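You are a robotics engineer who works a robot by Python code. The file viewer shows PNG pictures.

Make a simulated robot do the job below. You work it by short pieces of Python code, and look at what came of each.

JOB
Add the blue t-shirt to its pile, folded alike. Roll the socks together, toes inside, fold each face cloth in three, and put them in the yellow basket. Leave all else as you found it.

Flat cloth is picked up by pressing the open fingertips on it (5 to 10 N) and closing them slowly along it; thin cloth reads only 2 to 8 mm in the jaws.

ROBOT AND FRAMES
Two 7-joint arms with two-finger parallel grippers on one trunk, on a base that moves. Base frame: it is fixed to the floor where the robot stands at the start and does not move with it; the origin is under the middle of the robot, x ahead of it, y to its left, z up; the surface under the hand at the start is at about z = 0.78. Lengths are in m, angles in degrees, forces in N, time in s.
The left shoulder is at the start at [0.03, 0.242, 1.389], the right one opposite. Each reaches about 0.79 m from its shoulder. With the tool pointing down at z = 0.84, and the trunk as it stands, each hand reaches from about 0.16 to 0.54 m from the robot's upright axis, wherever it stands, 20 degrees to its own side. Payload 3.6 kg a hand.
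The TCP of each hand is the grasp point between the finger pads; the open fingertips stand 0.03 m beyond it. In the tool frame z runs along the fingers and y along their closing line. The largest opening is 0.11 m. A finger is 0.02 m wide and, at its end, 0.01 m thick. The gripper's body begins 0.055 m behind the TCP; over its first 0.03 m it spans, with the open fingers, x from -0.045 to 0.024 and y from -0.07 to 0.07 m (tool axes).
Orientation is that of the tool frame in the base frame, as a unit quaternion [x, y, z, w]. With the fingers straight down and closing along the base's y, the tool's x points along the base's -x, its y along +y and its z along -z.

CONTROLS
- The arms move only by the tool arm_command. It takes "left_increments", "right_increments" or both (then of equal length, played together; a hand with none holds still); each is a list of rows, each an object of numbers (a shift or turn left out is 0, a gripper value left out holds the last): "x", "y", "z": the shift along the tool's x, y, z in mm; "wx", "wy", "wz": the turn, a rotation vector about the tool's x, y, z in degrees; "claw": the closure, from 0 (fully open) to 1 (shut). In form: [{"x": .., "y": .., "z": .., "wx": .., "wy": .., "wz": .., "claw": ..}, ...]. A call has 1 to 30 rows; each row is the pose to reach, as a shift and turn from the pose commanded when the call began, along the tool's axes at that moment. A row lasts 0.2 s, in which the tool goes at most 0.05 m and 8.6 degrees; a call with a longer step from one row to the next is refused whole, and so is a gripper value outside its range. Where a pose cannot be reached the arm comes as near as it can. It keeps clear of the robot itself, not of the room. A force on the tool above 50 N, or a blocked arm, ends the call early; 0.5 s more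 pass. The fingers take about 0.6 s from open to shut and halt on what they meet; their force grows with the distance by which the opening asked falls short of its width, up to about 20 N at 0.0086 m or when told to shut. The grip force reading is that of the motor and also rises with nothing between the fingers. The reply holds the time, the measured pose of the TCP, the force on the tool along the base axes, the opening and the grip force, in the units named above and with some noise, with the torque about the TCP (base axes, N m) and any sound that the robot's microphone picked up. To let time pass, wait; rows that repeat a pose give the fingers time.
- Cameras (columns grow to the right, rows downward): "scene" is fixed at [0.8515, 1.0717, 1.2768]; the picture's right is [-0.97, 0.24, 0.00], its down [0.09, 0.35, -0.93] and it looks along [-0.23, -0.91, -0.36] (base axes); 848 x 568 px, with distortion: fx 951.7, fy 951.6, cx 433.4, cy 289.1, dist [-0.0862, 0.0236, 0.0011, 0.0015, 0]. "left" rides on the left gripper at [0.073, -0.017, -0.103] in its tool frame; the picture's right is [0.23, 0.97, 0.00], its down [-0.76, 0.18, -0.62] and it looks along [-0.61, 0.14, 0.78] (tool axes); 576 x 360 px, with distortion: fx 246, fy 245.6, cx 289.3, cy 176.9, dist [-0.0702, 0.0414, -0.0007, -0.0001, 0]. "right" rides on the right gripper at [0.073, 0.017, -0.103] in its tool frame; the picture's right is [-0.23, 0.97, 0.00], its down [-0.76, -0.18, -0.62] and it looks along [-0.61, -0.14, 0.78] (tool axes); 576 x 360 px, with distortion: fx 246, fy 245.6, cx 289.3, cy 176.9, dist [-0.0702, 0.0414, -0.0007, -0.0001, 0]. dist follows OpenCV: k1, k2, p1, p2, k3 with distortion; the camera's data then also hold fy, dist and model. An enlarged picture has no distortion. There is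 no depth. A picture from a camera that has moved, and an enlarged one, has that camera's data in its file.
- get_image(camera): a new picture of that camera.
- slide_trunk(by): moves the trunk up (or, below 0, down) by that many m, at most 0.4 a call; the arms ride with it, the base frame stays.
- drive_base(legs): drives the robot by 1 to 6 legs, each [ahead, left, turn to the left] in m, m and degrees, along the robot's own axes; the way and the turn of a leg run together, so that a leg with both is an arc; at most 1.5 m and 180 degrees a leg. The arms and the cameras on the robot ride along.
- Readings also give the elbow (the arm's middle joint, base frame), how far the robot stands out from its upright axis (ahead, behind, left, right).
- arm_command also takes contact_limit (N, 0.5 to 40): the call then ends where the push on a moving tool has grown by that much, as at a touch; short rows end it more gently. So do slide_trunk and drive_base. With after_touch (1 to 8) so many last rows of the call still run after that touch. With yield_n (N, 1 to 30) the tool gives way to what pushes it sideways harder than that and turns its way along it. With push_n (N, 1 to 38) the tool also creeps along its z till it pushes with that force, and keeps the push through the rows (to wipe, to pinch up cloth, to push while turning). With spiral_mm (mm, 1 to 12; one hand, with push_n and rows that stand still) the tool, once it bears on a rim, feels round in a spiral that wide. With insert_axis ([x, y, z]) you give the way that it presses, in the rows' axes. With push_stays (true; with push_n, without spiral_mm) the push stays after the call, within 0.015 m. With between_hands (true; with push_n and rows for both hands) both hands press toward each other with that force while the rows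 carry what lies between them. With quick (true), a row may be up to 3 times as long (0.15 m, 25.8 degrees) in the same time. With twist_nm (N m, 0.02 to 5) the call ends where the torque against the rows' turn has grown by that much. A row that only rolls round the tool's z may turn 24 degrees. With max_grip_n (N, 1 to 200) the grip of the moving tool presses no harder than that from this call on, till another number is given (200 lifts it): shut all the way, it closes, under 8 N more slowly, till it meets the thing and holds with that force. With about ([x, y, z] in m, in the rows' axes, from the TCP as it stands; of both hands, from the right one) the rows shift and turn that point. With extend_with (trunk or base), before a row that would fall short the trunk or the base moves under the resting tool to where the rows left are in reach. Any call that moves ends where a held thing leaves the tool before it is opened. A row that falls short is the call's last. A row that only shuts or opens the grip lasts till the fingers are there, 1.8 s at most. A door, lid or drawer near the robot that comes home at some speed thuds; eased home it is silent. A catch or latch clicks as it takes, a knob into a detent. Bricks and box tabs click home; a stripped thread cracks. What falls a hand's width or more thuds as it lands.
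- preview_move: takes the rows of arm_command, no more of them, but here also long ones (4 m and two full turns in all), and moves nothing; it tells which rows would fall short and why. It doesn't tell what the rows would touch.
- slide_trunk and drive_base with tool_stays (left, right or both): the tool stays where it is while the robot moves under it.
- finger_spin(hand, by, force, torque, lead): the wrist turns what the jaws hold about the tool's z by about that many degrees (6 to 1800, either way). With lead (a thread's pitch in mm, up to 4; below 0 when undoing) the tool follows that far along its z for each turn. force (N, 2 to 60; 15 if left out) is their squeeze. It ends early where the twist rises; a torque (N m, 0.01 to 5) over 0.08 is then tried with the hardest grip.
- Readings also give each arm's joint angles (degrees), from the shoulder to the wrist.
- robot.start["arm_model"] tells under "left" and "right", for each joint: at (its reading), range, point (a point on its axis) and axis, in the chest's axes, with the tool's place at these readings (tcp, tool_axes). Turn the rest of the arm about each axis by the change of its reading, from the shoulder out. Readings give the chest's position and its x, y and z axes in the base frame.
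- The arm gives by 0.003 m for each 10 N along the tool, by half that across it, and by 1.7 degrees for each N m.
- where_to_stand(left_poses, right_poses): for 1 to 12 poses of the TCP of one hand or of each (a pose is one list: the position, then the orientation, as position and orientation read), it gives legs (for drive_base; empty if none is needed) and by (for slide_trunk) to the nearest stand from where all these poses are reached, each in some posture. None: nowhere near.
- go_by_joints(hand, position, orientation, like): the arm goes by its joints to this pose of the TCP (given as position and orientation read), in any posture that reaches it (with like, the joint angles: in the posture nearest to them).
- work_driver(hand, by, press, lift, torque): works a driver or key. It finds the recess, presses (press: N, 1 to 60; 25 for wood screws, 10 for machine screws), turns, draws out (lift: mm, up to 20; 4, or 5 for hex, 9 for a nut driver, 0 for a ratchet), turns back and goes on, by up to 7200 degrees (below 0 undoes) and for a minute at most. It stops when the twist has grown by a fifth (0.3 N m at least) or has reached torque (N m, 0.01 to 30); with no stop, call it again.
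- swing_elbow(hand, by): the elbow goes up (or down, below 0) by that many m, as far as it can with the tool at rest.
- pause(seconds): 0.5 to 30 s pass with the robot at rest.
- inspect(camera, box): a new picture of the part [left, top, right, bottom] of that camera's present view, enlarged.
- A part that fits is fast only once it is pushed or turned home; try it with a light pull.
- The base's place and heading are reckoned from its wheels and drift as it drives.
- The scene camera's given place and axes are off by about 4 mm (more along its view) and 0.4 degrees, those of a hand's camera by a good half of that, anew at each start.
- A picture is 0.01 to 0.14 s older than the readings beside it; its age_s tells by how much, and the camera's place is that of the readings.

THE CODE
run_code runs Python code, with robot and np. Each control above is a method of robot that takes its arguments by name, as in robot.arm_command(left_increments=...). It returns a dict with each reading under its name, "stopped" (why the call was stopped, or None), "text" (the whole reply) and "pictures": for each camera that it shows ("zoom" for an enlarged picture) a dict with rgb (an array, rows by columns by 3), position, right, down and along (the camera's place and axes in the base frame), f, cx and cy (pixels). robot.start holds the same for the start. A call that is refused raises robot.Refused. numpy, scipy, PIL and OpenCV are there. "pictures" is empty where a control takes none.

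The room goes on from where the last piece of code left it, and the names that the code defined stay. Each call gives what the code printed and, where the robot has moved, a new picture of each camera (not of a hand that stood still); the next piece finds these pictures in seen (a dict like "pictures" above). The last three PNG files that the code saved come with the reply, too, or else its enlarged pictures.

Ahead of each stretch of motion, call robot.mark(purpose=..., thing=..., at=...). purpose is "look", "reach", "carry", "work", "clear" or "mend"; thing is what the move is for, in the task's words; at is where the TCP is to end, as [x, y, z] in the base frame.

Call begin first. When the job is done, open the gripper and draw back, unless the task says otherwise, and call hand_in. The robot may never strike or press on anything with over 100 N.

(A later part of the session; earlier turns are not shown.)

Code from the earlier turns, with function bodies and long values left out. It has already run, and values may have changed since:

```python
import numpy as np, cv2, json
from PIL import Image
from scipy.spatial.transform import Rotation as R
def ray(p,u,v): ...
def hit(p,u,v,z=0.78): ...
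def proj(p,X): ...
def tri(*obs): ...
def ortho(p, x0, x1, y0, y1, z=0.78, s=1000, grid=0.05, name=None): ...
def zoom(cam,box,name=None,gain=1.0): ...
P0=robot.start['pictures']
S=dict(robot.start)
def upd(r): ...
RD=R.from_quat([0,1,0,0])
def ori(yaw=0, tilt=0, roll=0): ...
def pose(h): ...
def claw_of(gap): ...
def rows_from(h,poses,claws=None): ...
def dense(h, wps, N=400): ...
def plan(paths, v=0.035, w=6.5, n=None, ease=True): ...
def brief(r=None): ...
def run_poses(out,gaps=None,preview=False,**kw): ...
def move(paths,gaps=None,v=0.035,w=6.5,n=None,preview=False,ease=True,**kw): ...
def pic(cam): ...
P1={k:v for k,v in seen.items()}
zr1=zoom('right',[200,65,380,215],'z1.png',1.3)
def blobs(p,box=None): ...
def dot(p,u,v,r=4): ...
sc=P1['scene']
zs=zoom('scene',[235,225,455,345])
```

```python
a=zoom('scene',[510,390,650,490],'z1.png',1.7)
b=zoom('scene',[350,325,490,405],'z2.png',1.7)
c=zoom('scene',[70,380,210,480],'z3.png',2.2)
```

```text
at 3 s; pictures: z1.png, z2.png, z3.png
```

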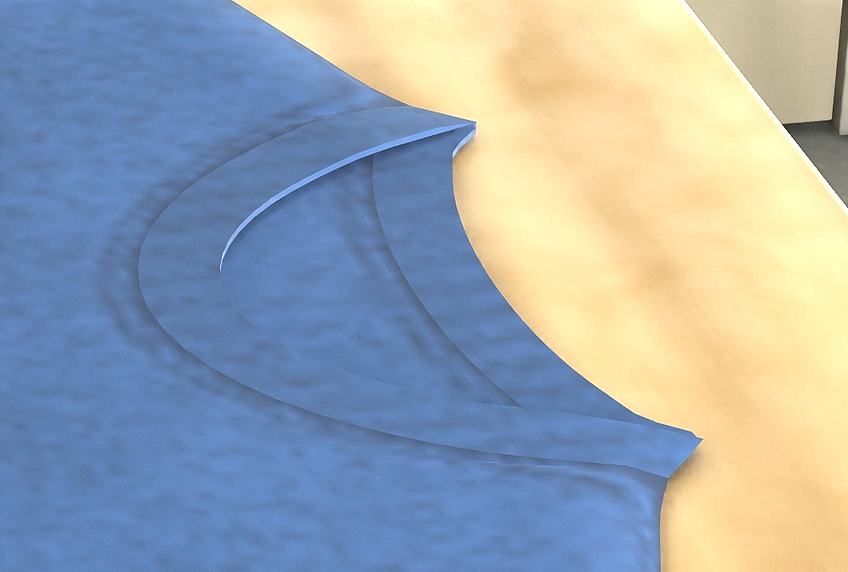

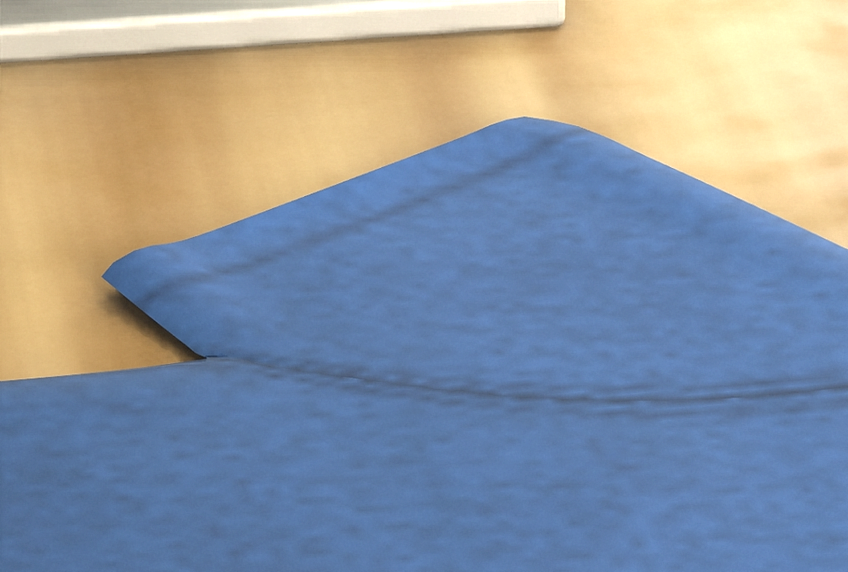

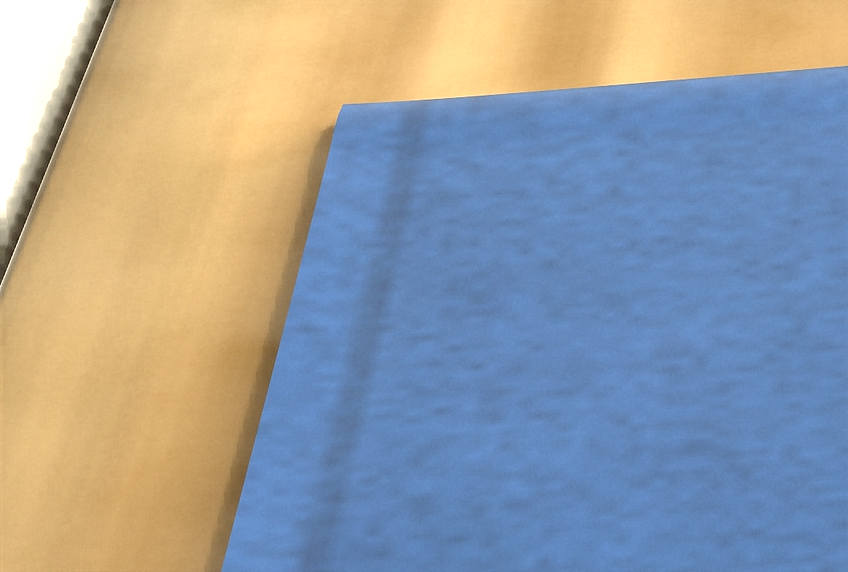

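```python
from scipy.optimize import least_squares
AM=robot.start['arm_model']
def rotm(a,t):
    a=np.array(a)/np.linalg.norm(a); K=np.array([[0,-a[2],a[1]],[a[2],0,-a[0]],[-a[1],a[0],0]])
    return np.eye(3)+np.sin(t)*K+(1-np.cos(t))*K@K
def fk(h,q):
    m=AM[h]; Rm=np.eye(3); t=np.zeros(3); pts=[]; axs=[]
    for i in range(7):
        p=np.array(m['point'][i]); pts.append(Rm@p+t); axs.append(Rm@np.array(m['axis'][i]))
        Ri=rotm(m['axis'][i],np.radians(q[i]-m['at'][i]))
        t=Rm@(p-Ri@p)+t; Rm=Rm@Ri
    return Rm@np.array(m['tcp'])+t, Rm@np.array(m['tool_axes']).T, np.array(pts), np.array(axs)
def chest_now(): return np.array(S['chest position']),np.array(S['chest axes']).T
def chest_at(bx,by,hd,dz):
    Rz=R.from_euler('z',hd,degrees=True).as_matrix()
    return np.array([bx,by,0])+Rz@np.array([0.0135,0,1.39+dz]), Rz@R.from_euler('y',-1.55,degrees=True).as_matrix()
for h in('left','right'):
    c,Rc=chest_now(); p,Rm,pts,_=fk(h,S[h+'_joint angles']); print(h,c+Rc@p,S[h+'_position'],c+Rc@pts[3],S[h+'_elbow'],np.degrees((R.from_matrix(Rc@Rm).inv()*pose(h)[1]).magnitude()))
    print([np.linalg.norm(pts[1]-pts[3]),np.linalg.norm(pts[5]-pts[3]),np.linalg.norm(pts[5]-p)])
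    for e in (2,10,20,30,60,100,144):
        q=list(AM[h]['at']);q[3]=e; pts=fk(h,q)[2]; print(e,round(np.linalg.norm(pts[5]-pts[1]),3),end='; ')
    print()
def ik(h,P,Q,ch,q0,it=60,margin=4):
    c,Rc=ch; Pt=Rc.T@(np.array(P)-c); Rt=Rc.T@Q.as_matrix()
    rg=np.array(AM[h]['range']); lo=rg[:,0]+margin; hi=rg[:,1]-margin; q=np.clip(np.array(q0,float),lo,hi)
    for k in range(it):
        p,Rm,pts,axs=fk(h,q)
        e=np.r_[Pt-p,0.2*R.from_matrix(Rt@Rm.T).as_rotvec()]
        if np.linalg.norm(e)<3e-4: break
        J=np.vstack([np.cross(axs,p-pts).T,0.2*axs.T])
        free=np.ones(7,bool)
        for _ in range(3):
            Jf=J*free; dq=Jf.T@np.linalg.solve(Jf@Jf.T+2e-4*np.eye(6),e)
            blk=((q<=lo+1e-6)&(dq<0))|((q>=hi-1e-6)&(dq>0))
            if not blk.any(): break
            free&=~blk
        dq=np.degrees(dq); dq*=min(1,15/max(1e-9,np.abs(dq).max())); q=np.clip(q+dq,lo,hi)
    p,Rm,pts,axs=fk(h,q)
    return q,np.linalg.norm(Pt-p),np.degrees(R.from_matrix(Rt@Rm.T).magnitude()),(pts@Rc.T+c)
# outline of the robot's body from the scene picture (plane through its axis, across the view)
sc=P1['scene']; o=np.array(sc['position']); nrm=np.array([o[0],o[1],0]); nrm/=np.linalg.norm(nrm)
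for u,v in [(742,10),(742,60),(752,115),(775,148),(812,160),(810,225),(775,255),(757,335),(741,345),(718,422),(706,435),(695,475)]:
    o,d=ray(sc,u,v); X=o+d*(-(o@nrm))/(d@nrm); print((u,v),'r=%.3f z=%.3f'%(np.hypot(X[0],X[1]),X[2]))
print(tri((P0['right'],343,8),(P0['left'],0,0)) if False else '')
z1=P0['left'];z2=P0['right']
print('handle end',tri((z2,431,25),(z1,179,25)))
Image.fromarray(cv2.resize(P0['left']['rgb'][:130,100:576],None,fx=2.4,fy=2.4,interpolation=cv2.INTER_CUBIC)).save('z1.png')
Image.fromarray(cv2.resize(P0['right']['rgb'][:130,150:576],None,fx=2.4,fy=2.4,interpolation=cv2.INTER_CUBIC)).save('z2.png')
```

```text
left [0.3994 0.5203 1.2506] [0.3996, 0.5205, 1.2505] [0.1121 0.5354 1.3171] [0.1119, 0.5352, 1.317] 0.10748471247268948
[np.float64(0.31336180971331484), np.float64(0.28947036802731685), np.float64(0.19003968067149668)]
2 0.601; 10 0.603; 20 0.601; 30 0.595; 60 0.549; 100 0.431; 144 0.242; 
right [ 0.4195 -0.1192  1.2009] [0.4198, -0.1197, 1.2002] [ 0.3018 -0.3892  1.4388] [0.3021, -0.3903, 1.4388] 0.12661804852836706
[np.float64(0.3133121598154932), np.float64(0.2895564120764523), np.float64(0.1899696016437496)]
2 0.601; 10 0.603; 20 0.601; 30 0.595; 60 0.549; 100 0.431; 144 0.242; 
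(742, 10) r=0.163 z=1.177
(742, 60) r=0.157 z=1.111
(752, 115) r=0.136 z=1.037
(775, 148) r=0.100 z=0.994
(812, 160) r=0.049 z=0.982
(810, 225) r=0.040 z=0.890
(775, 255) r=0.082 z=0.840
(757, 335) r=0.092 z=0.712
(741, 345) r=0.113 z=0.692
(718, 422) r=0.133 z=0.557
(706, 435) r=0.148 z=0.530
(695, 475) r=0.158 z=0.455

handle end (array([0.4048, 0.0666, 0.6857]), [np.float64(0.0008429925081383933), np.float64(0.000842992508138244)])
at 3 s; pictures: z1.png, z2.png
```

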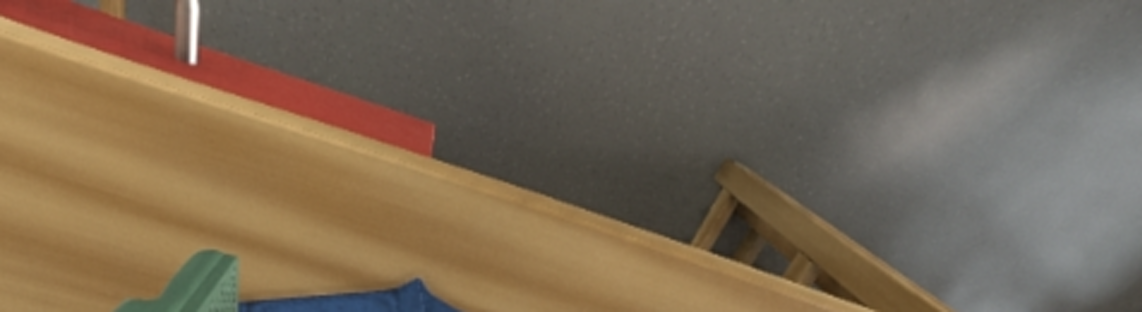

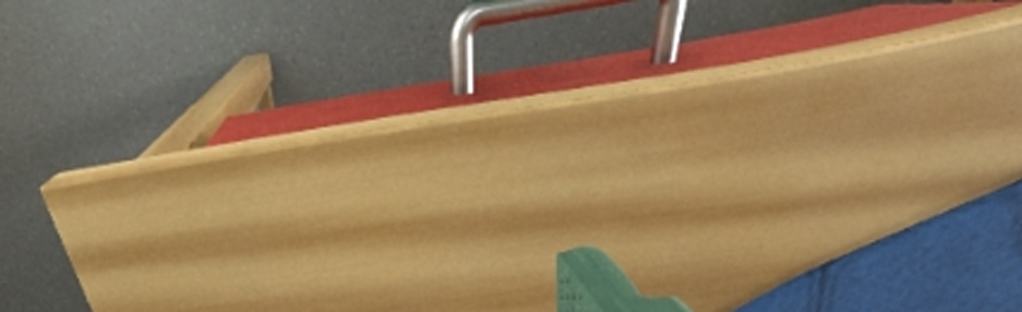

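```python
print('leg feet',hit(P0['left'],405,68,0),hit(P0['right'],258,24,0))
def chain(h,steps,q0):
    q=np.array(q0,float)
    for nm,P,Q,ch in steps:
        q,e,a,pts=ik(h,P,Q,ch,q,it=150)
        print(h,nm,'err %.3f %.1f'%(e,a),q.round(0),'elb',pts[3].round(2),'wr',pts[5].round(2))
    return q
def tcp(tip,Q): return np.array(tip)-0.03*Q.apply([0,0,1])
def Rw(yaw,fwd=0,side=0,ax=-4):
    # yaw of the closing line, then lean: fingers toward the wall (fwd) and toward the left (side), in the table's axes
    Z=R.from_euler('z',ax,degrees=True)
    return Z*R.from_euler('y',-fwd,degrees=True)*R.from_euler('x',side,degrees=True)*Z.inv()*R.from_euler('z',yaw,degrees=True)*RD
for dz in(-0.25,):
  c1=chest_at(0.21,0.27,48,dz); c2=chest_at(0.21,0.29,-4,dz)
  chain('right',[('aboveB',[0.88,0.33,0.93],Rw(-3,10),c1),('B',tcp([0.94,0.352,0.78],Rw(-3,10)),Rw(-3,10),c1),
     ('lift',[0.86,0.33,1.05],Rw(-20,15),c1),('top',[0.78,0.33,1.18],Rw(-42,25,0,48),c1),
     ('top2',[0.83,0.05,1.18],Rw(-94,35),c2),('mid',[0.66,0.07,0.99],Rw(-94,30),c2),('end',[0.48,0.08,0.81],Rw(-94,20),c2)],S['right_joint angles'])
  chain('left',[('aboveA',[0.50,0.38,0.93],Rw(-3,0),c1),('A',tcp([0.53,0.375,0.78],Rw(-3)),Rw(-3),c1),
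     ('lift',[0.47,0.47,1.05],Rw(-20,10),c1),('top',[0.475,0.60,1.18],Rw(-42,25,0,48),c1),
     ('top2',[0.86,0.46,1.18],Rw(-94,35),c2),('mid',[0.69,0.48,0.99],Rw(-94,30),c2),('end',[0.51,0.49,0.81],Rw(-94,20),c2)],S['left_joint angles'])
qa=list(Rw(-3).as_quat()); qb=list(Rw(-3,10).as_quat())
print(robot.where_to_stand(left_poses=[[0.53,0.375,0.81]+qa],right_poses=[[0.935,0.352,0.81]+qb])['text'])
```

```text
leg feet [0.4722 0.7701 0.    ] [ 0.4003 -0.2738  0.    ]
right aboveB err 0.000 0.0 [ 101.   63. -113.   86. -120.   91. -133.] elb [0.72 0.08 1.17] wr [0.85 0.33 1.12]
right B err 0.000 0.1 [  82.   49. -109.   56. -110.   73. -139.] elb [0.72 0.15 1.1 ] wr [0.9  0.35 1.  ]
right lift err 0.000 0.0 [ 119.   63. -114.   93. -127.  109. -121.] elb [0.71 0.06 1.21] wr [0.81 0.33 1.23]
right top err 0.000 0.0 [ 131.   71. -100.  107. -121.  116.  -93.] elb [0.69 0.01 1.22] wr [0.73 0.27 1.35]
right top2 err 0.000 0.0 [ 113.   27.  -96.   67. -121.   91.  -76.] elb [ 0.48 -0.09  1.26] wr [0.72 0.06 1.34]
right mid err 0.000 0.0 [ 102.   48. -103.  122. -140.   89.  -37.] elb [ 0.44 -0.18  1.19] wr [0.57 0.08 1.15]
right end err 0.009 3.7 [ 100.   34. -143.  140. -160.   74.   11.] elb [ 0.48 -0.13  1.17] wr [0.44 0.09 0.99]
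left aboveA err 0.000 0.0 [  59.  -17.  -71.   93.  129. -158.  116.] elb [0.31 0.57 1.01] wr [0.5  0.38 1.12]
left A err 0.000 0.0 [  45.  -19.  -75.   78.   90. -132.   82.] elb [0.29 0.53 0.95] wr [0.53 0.38 1.  ]
left lift err 0.000 0.0 [  78.    0.  -63.  109.  140. -148.   94.] elb [0.28 0.67 1.1 ] wr [0.44 0.47 1.24]
left top err 0.000 0.0 [  99.   11.  -61.   99.  149. -160.   62.] elb [0.23 0.7  1.21] wr [0.42 0.54 1.35]
left top2 err 0.000 0.0 [  80.    8.  -18.   67.   75. -142.  -21.] elb [0.57 0.54 1.12] wr [0.75 0.47 1.34]
left mid err 0.000 0.0 [  41.   29.  -25.  123.  106. -160.   21.] elb [0.48 0.66 0.95] wr [0.6  0.49 1.15]
left end err 0.015 2.3 [  -3.   35.  -27.  140.   67. -131.    2.] elb [0.29 0.7  0.88] wr [0.46 0.49 0.98]
legs: [[0.225, 0.225, 0.0], [0.0, 0.0, 60.0]]
by: -0.3
at 3 s; pictures: scene
```

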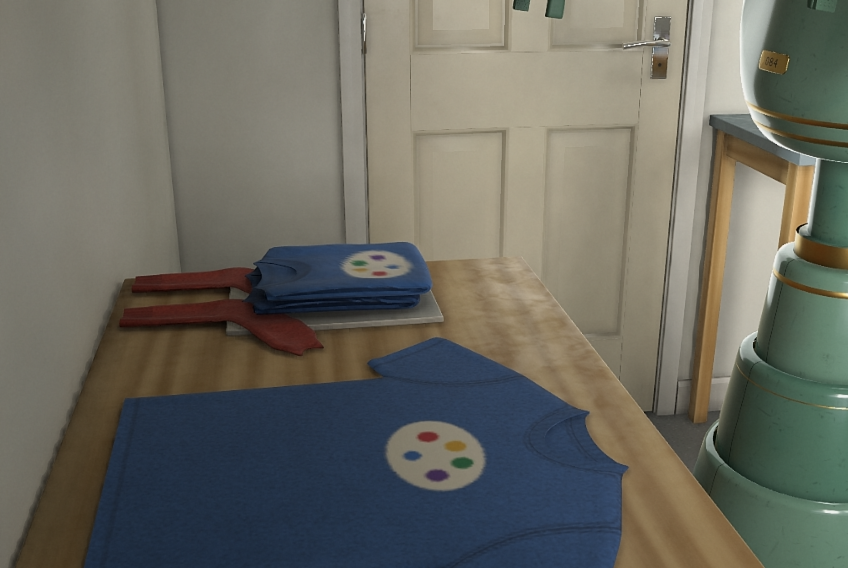

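```python
def to_now(P,Q,base,dz=0):
    # pose to take now so that, after driving to base and sliding by dz, the hand is at P,Q
    bx,by,hd=S['robot x, y, heading']
    Z=R.from_euler('z',hd-base[2],degrees=True)
    return Z.apply(np.array(P)-[base[0],base[1],dz])+[bx,by,0], Z*Q
B1=(0.21,0.265,50)
pre={'left':[to_now([0.52,0.385,0.94],Rw(-3,0),B1,-0.25)],'right':[to_now([0.89,0.335,0.94],Rw(-3,10),B1,-0.25)]}
print(pre['left'][0][0],pre['right'][0][0])
r=move(pre,preview=True)
```

```text
[ 0.2877 -0.1618  1.19  ] [ 0.4867 -0.4778  1.19  ]
22 rows; every row is in reach
at 3 s; pictures: scene
```

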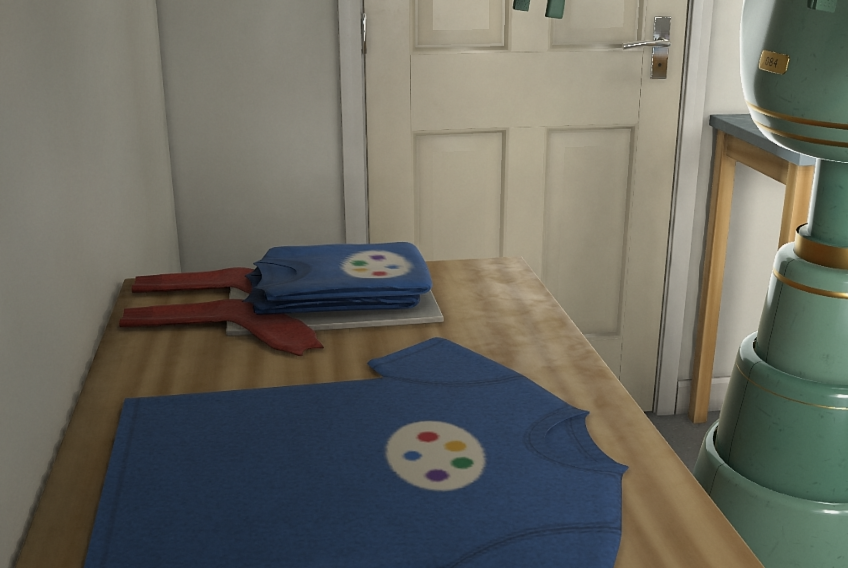

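```python
robot.mark(purpose='reach',thing='blue t-shirt',at=[0.89,0.335,0.94])
r=move(pre,v=0.042)
def drive(x,y,hd,**kw):
    bx,by,h0=S['robot x, y, heading']
    d=R.from_euler('z',-h0,degrees=True).apply([x-bx,y-by,0])
    legs=[[float(d[0]),float(d[1]),0.0]] if np.hypot(d[0],d[1])>0.004 else []
    if abs(hd-h0)>1: legs.append([0.0,0.0,float(hd-h0)])
    return upd(robot.drive_base(legs=legs,**kw))
r=drive(*B1); brief(); print(r['text'])
```

```text
left [0.5228 0.3886 1.1889] z_ax [ 0.  0. -1.] y_ax [0.04 1.   0.  ] F [-0.1, 0.3, 0.0] gap 0.11 gf 0.1 elb [0.3159, 0.5779, 1.3111]
right [0.8889 0.3371 1.1888] z_ax [ 0.18 -0.01 -0.98] y_ax [0.05 1.   0.  ] F [-0.2, 0.0, -0.1] gap 0.11 gf 0.0 elb [0.7242, 0.0833, 1.416]
t 12.4 base [0.2105, 0.2687, 50.4] chest [0.2179, 0.2757, 1.39] stopped None
time_s: 12.4
left_position: [0.5228, 0.3886, 1.1889]
left_orientation: [0.02, 1.0, 0.002, 0.002]
left_force: [-0.1, 0.3, 0.0]
left_ft_torque: [-0.04, -0.01, 0.0]
left_finger_gap: 0.11
left_gripper_force: 0.1
left_joint angles: [74.3, -18.1, -77.6, 85.2, 120.9, -134.0, 95.8]
left_elbow: [0.3159, 0.5779, 1.3111]
right_position: [0.8889, 0.3371, 1.1888]
right_orientation: [0.024, 0.996, -0.001, 0.088]
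right_force: [-0.2, 0.0, -0.1]
right_ft_torque: [0.0, -0.02, 0.01]
right_finger_gap: 0.11
right_gripper_force: 0.0
right_joint angles: [105.0, 65.0, -111.4, 84.7, -121.2, 93.6, -134.9]
right_elbow: [0.7242, 0.0833, 1.416]
trunk travel left (down, up): [-0.504, 0.26]
robot x, y, heading: [0.2105, 0.2687, 50.4]
stands out: [0.55, 0.31, 0.31, 0.58]
chest position: [0.2179, 0.2757, 1.39]
chest axes: [[0.6368, 0.7706, -0.0274], [-0.7709, 0.637, -0.0002], [0.0173, 0.0212, 0.9996]]
at 12 s; pictures: scene, right, left
```

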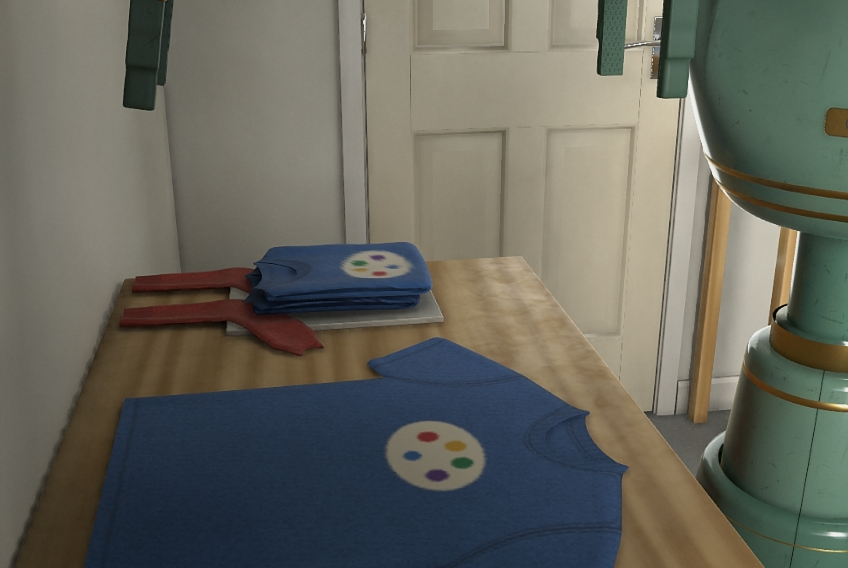

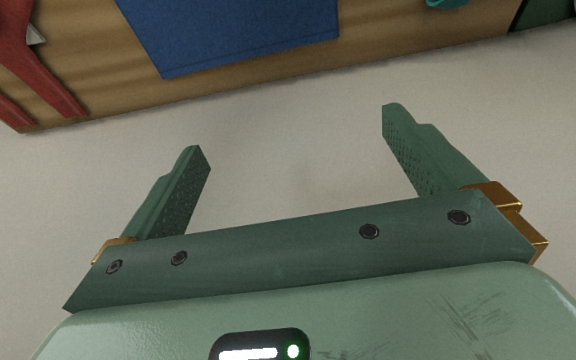

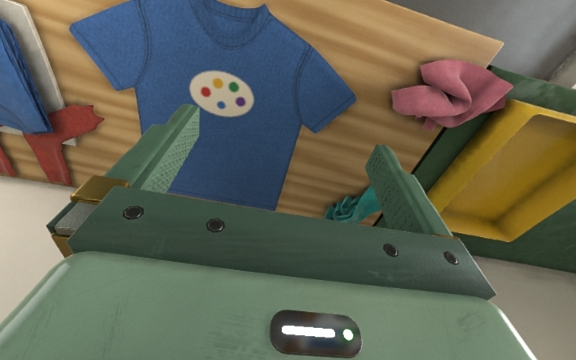

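```python
P2=dict(seen); sc=P2['scene']; b=np.array([0.2105,0.2687,0]); o=np.array(sc['position']); nrm=o-b; nrm[2]=0; nrm/=np.linalg.norm(nrm)
for u,v in [(690,60),(694,110),(705,155),(730,198),(770,222),(798,235)]:
    o,d=ray(sc,u,v); X=o+d*(-((o-b)@nrm))/(d@nrm); print((u,v),'r=%.3f z=%.3f'%(np.hypot(*(X-b)[:2]),X[2]))
ortho(P2['left'],0.38,1.1,-0.35,1.1,z=0.778,s=900,name='o1.png')
ortho(P2['right'],0.8,1.1,-0.4,0.7,z=0.778,s=1100,name='o2.png')
```

```text
(690, 60) r=0.173 z=1.149
(694, 110) r=0.164 z=1.097
(705, 155) r=0.148 z=1.050
(730, 198) r=0.118 z=1.006
(770, 222) r=0.073 z=0.984
(798, 235) r=0.043 z=0.974
at 12 s; pictures: o1.png, o2.png
```

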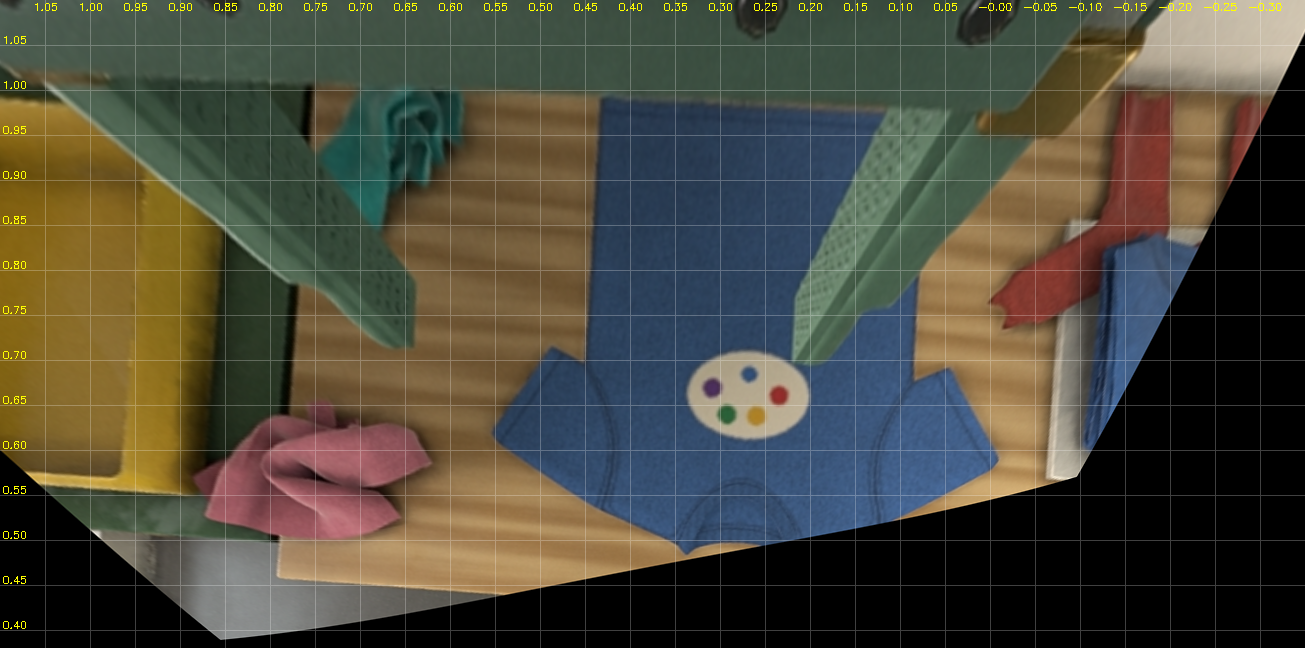

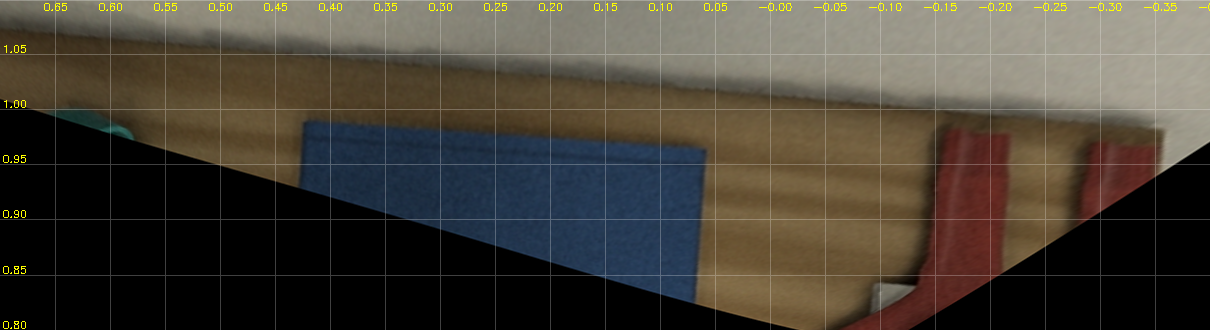

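```python
r=upd(robot.slide_trunk(by=-0.25)); brief(); print(S['chest axes'])
P3={k:pic(k) for k in('left','right','scene')}
ortho(P3['left'],0.42,0.8,0.0,0.7,z=0.778,s=1600,name='o1.png',grid=0.025)
ortho(P3['right'],0.82,1.08,0.0,0.7,z=0.778,s=1600,name='o2.png',grid=0.025)
```

```text
left [0.5224 0.3877 0.9395] z_ax [ 0.01  0.01 -1.  ] y_ax [0.04 1.   0.01] F [0.0, -0.2, -0.1] gap 0.11 gf 0.1 elb [0.3612, 0.6211, 1.1882]
right [0.8888 0.3362 0.9394] z_ax [ 0.18 -0.   -0.98] y_ax [0.05 1.   0.01] F [0.1, 0.3, 0.0] gap 0.11 gf 0.1 elb [0.7461, 0.0682, 1.132]
t 16.2 base [0.2104, 0.2687, 50.4] chest [0.2554, 0.3206, 1.141] stopped None
[[0.6252, 0.7566, -0.1917], [-0.7708, 0.6371, 0.0002], [0.1222, 0.1476, 0.9815]]
at 16 s; pictures: scene, right, left, o1.png, o2.png
```

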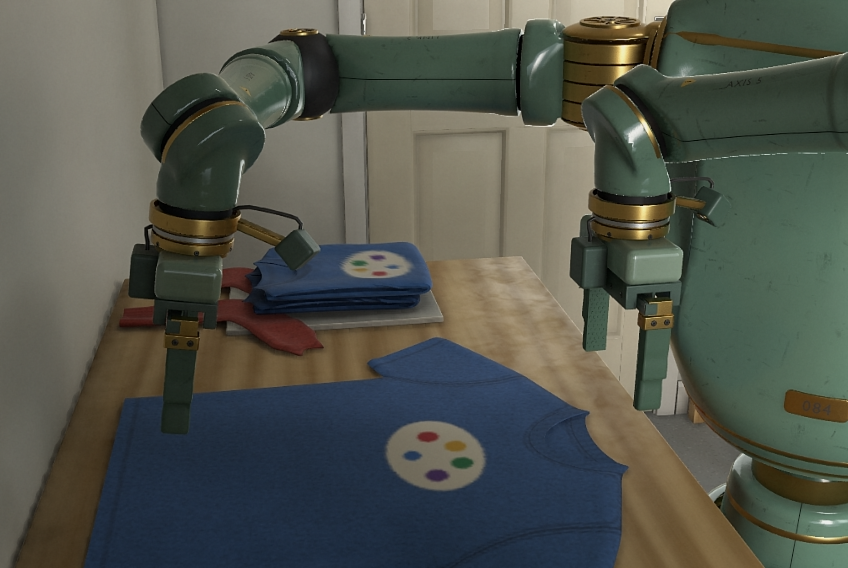

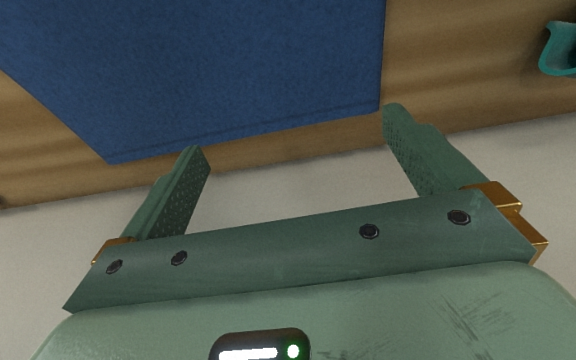

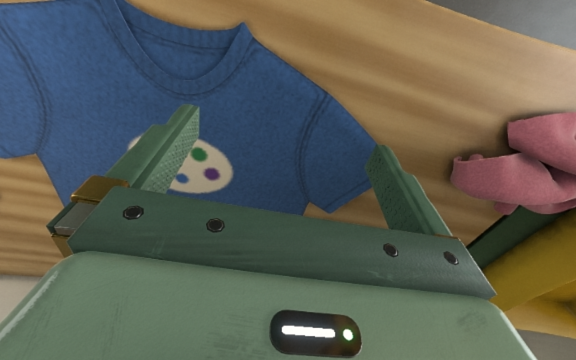

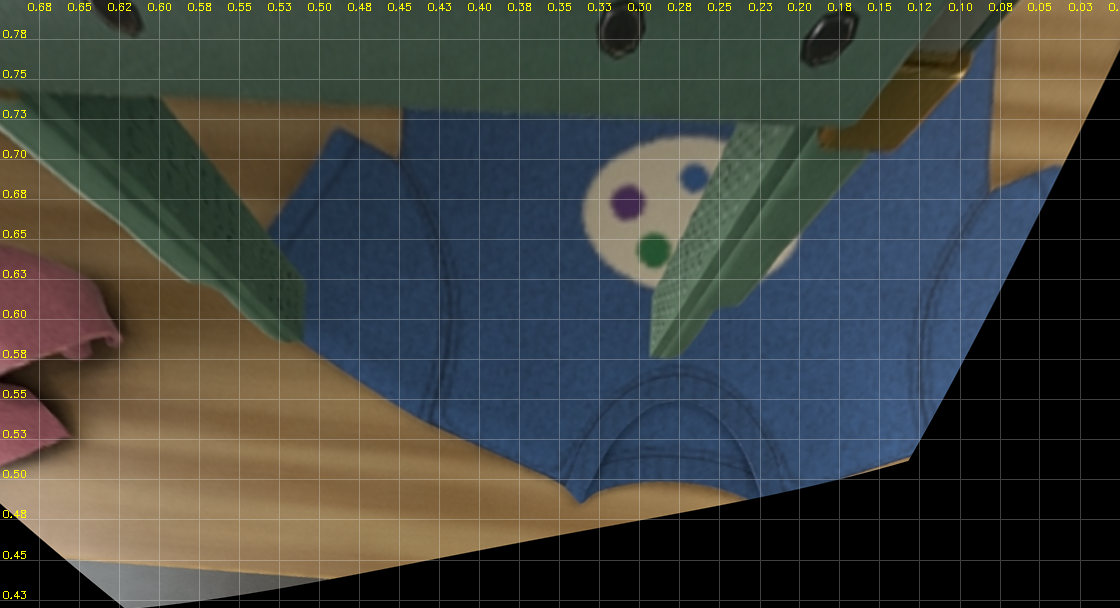

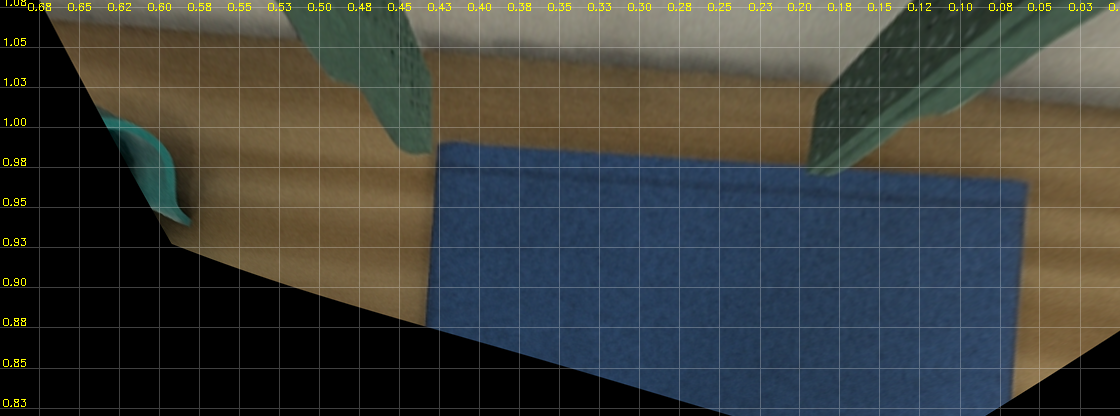

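```python
def chest_at(bx,by,hd,dz):
    Rz=R.from_euler('z',hd,degrees=True).as_matrix()
    tl=np.interp(-dz,[0,0.25,0.5],[1.55,11.05,20.5])
    return np.array([bx,by,0])+Rz@np.array([0.0045+0.335*np.sin(np.radians(tl)),0,1.39+dz]), Rz@R.from_euler('y',tl,degrees=True).as_matrix()
def tip(h):
    p,q=pose(h); return p+0.03*q.apply([0,0,1])
def press(hands,n=7,rows=6):
    return upd(robot.arm_command(**{h+'_increments':[{'z':0.0}]*rows for h in hands},push_n=n))
def close(hands,n=7,step=0.006,pre=0,**kw):
    g=max(S[h+'_finger_gap'] for h in hands); k=int(np.ceil(g/step))
    a={}
    for h in hands:
        c0=claw_of(S[h+'_finger_gap'])
        a[h+'_increments']=[{'z':0.0}]*pre+[{'claw':round(c0+(1-c0)*(i+1)/k,4)} for i in range(k)]+[{'claw':1.0}]*2
    return upd(robot.arm_command(**a,push_n=n,**kw))
QA=Rw(-3.9); QB=Rw(-3.9)
A=np.array([0.545,0.373,0.79]); B=np.array([0.942,0.3415,0.79])
path={'left':[(tcp(A+[0,0,0.04],QA),QA),(tcp(A,QA),QA)],'right':[(tcp(B+[0,0,0.04],QB),QB),(tcp(B,QB),QB)]}
r=move(path,preview=True)
if 'every row' in r['text']:
    robot.mark(purpose='reach',thing='blue t-shirt',at=list(tcp(B,QB)))
    r=move(path,gaps={'left':0.055,'right':0.055},v=0.025); brief()
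    r=press(['left','right']); brief(); print(r['text'])
```

```text
6 rows; every row is in reach
left [0.5449 0.3722 0.8202] z_ax [-0.01 -0.   -1.  ] y_ax [ 0.07  1.   -0.  ] F [-0.1, -0.1, 0.1] gap 0.055 gf 0.1 elb [0.3651, 0.5948, 1.0551]
right [0.9421 0.3412 0.8196] z_ax [-0. -0. -1.] y_ax [ 0.07  1.   -0.  ] F [0.0, 0.1, 0.5] gap 0.055 gf 0.0 elb [0.76, 0.1311, 1.088]
t 18.3 base [0.2105, 0.2687, 50.4] chest [0.2563, 0.3212, 1.1399] stopped None
left [0.5447 0.3723 0.8121] z_ax [-0. -0. -1.] y_ax [ 0.07  1.   -0.  ] F [-0.4, 1.3, 8.5] gap 0.055 gf 0.0 elb [0.364, 0.5933, 1.05]
right [0.9419 0.341  0.8112] z_ax [-0.   -0.01 -1.  ] y_ax [ 0.07  1.   -0.01] F [0.2, -1.1, 7.5] gap 0.055 gf 0.1 elb [0.759, 0.1341, 1.084]
t 19.6 base [0.2105, 0.2687, 50.4] chest [0.2549, 0.3207, 1.1401] stopped None
time_s: 19.6
left_position: [0.5447, 0.3723, 0.8121]
left_orientation: [0.034, 0.999, -0.001, -0.001]
left_force: [-0.4, 1.3, 8.5]
left_mean force: [-0.12, 0.39, 2.51]
left_ft_torque: [0.04, -0.05, 0.0]
left_finger_gap: 0.055
left_gripper_force: 0.0
left_joint angles: [83.9, -23.8, -102.7, 80.0, 105.7, -98.5, 82.5]
left_elbow: [0.364, 0.5933, 1.05]
right_position: [0.9419, 0.341, 0.8112]
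right_orientation: [0.035, 0.999, -0.003, 0.0]
right_force: [0.2, -1.1, 7.5]
right_mean force: [-0.03, -0.6, 2.18]
right_ft_torque: [-0.01, 0.06, 0.02]
right_finger_gap: 0.055
right_gripper_force: 0.1
right_joint angles: [82.1, 63.4, -87.4, 67.5, -118.2, 87.7, -146.9]
right_elbow: [0.759, 0.1341, 1.084]
left joints allow a turn about the tool's z of: [260.0, -90.0]
right joints allow a turn about the tool's z of: [340.0, -20.0]
trunk travel left (down, up): [-0.254, 0.51]
robot x, y, heading: [0.2105, 0.2687, 50.4]
stands out: [0.58, 0.31, 0.31, 0.58]
chest position: [0.2549, 0.3207, 1.1401]
chest axes: [[0.6253, 0.7564, -0.192], [-0.7708, 0.637, -0.0005], [0.1219, 0.1483, 0.9814]]
at 20 s; pictures: scene, right, left
```

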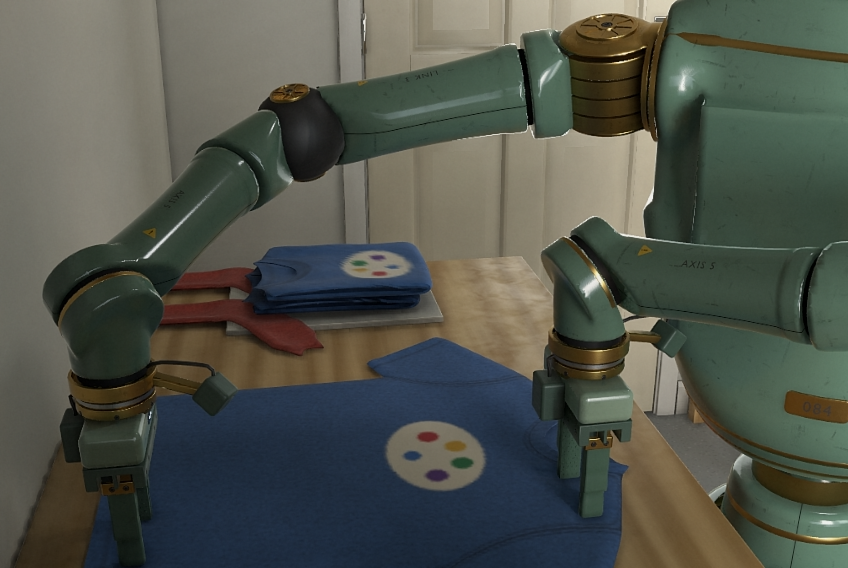

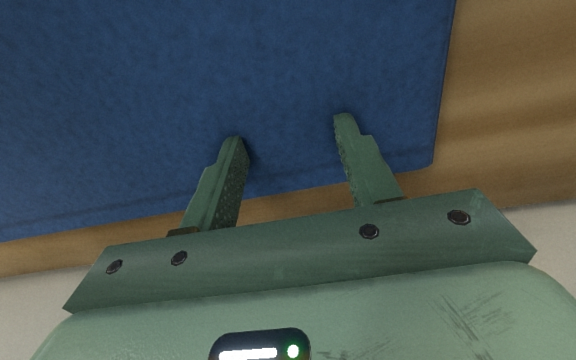

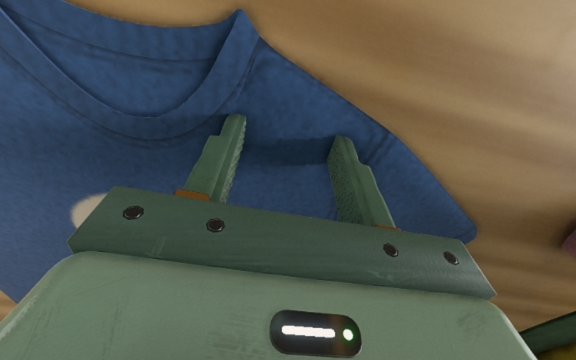

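```python
r=close(['left','right']); brief()
a=zoom('scene',[40,440,260,568],'z1.png',2.0)
b=zoom('scene',[480,420,680,568],'z2.png',1.7)
```

```text
left [0.5447 0.3719 0.8122] z_ax [-0.   -0.01 -1.  ] y_ax [ 0.07  1.   -0.01] F [-0.1, 1.0, 6.4] gap 0.0067 gf 5.2 elb [0.3641, 0.5939, 1.049]
right [0.9417 0.3412 0.8113] z_ax [-0.  0. -1.] y_ax [ 0.07  1.   -0.  ] F [0.1, -0.3, 7.1] gap 0.0067 gf 3.4 elb [0.7589, 0.133, 1.0839]
t 28.8 base [0.2105, 0.2687, 50.4] chest [0.2552, 0.3209, 1.1399] stopped None
at 29 s; pictures: scene, right, left, z1.png, z2.png
```

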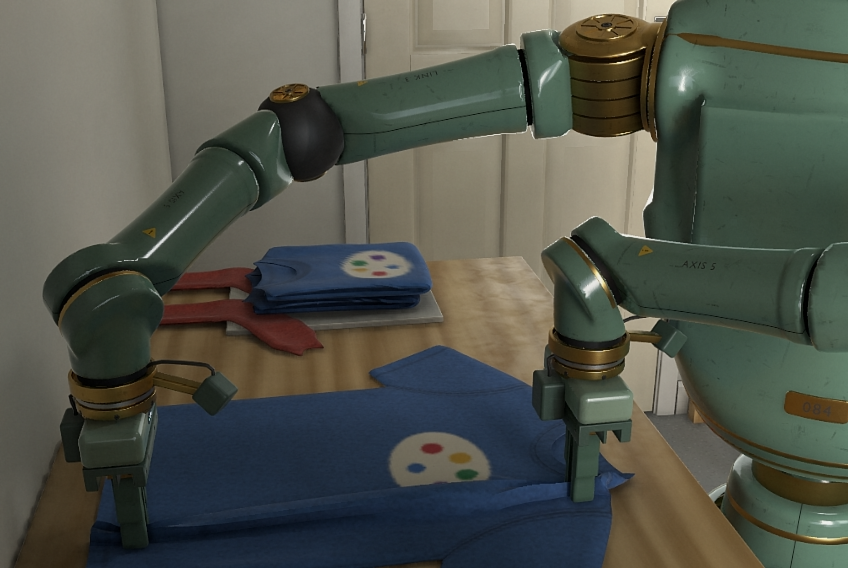

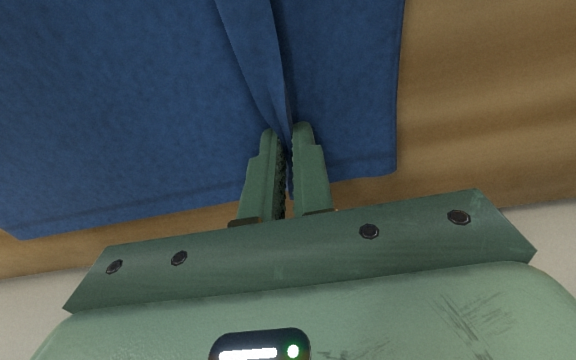

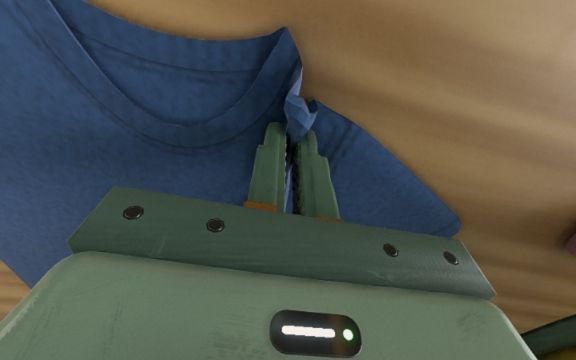

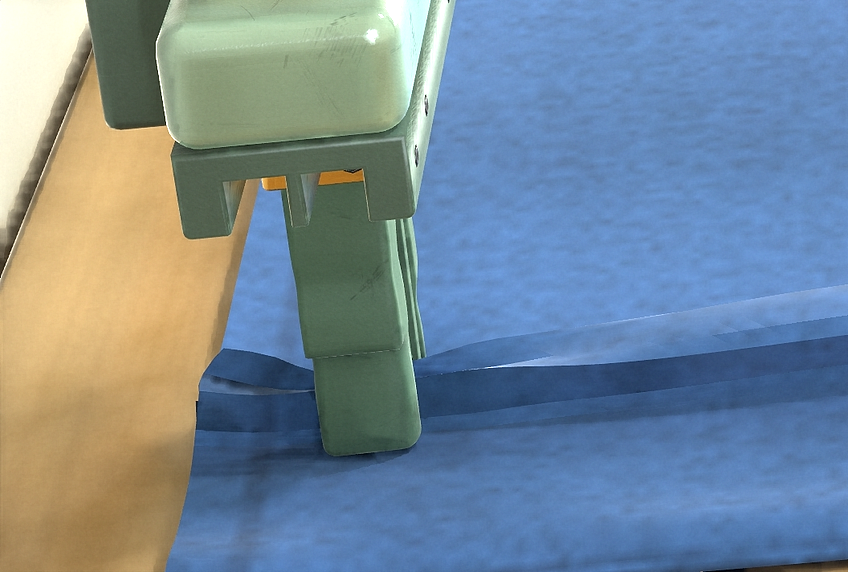

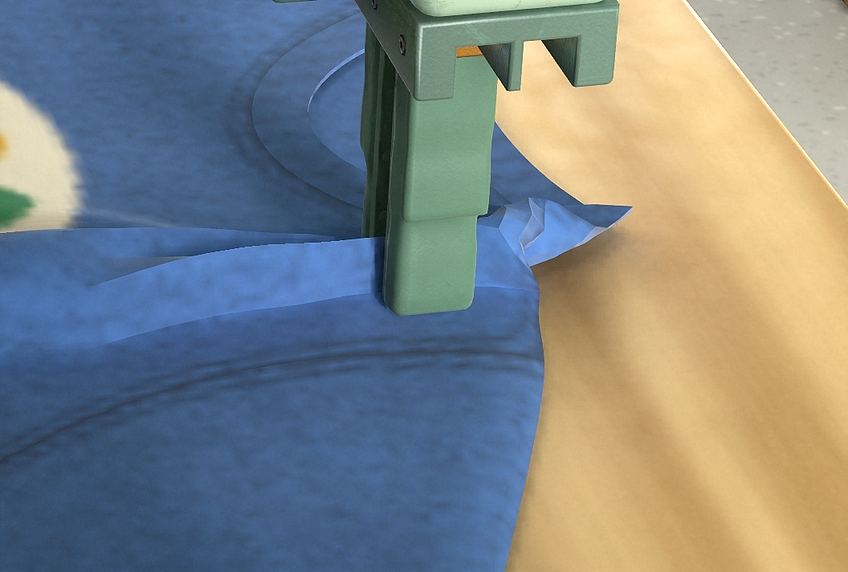

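```python
robot.mark(purpose='work',thing='blue t-shirt',at=[0.935,0.32,0.90])
pl,_=pose('left'); pr,_=pose('right'); u=(pr-pl)/np.linalg.norm(pr-pl); D0=np.linalg.norm(pr-pl); print(D0)
r=move({'left':[(pl+[0,-0.005,0.09]-0.002*u,QA)],'right':[(pr+[0,-0.005,0.09]+0.002*u,QB)]},v=0.022); brief()
a=zoom('scene',[30,330,330,568],'z1.png',2.0)
```

```text
0.39818626294737997
left [0.5442 0.3689 0.8931] z_ax [ 0.    0.01 -1.  ] y_ax [0.06 1.   0.01] F [0.4, 0.0, 0.0] gap 0.006 gf 2.8 elb [0.3701, 0.599, 1.0779]
right [0.9444 0.3363 0.8988] z_ax [-0.01 -0.   -1.  ] y_ax [ 0.07  1.   -0.  ] F [-0.8, -0.1, -0.6] gap 0.0066 gf 3.3 elb [0.7599, 0.1148, 1.119]
t 30.6 base [0.2105, 0.2687, 50.4] chest [0.2562, 0.3212, 1.14] stopped None
at 31 s; pictures: scene, right, left, z1.png
```

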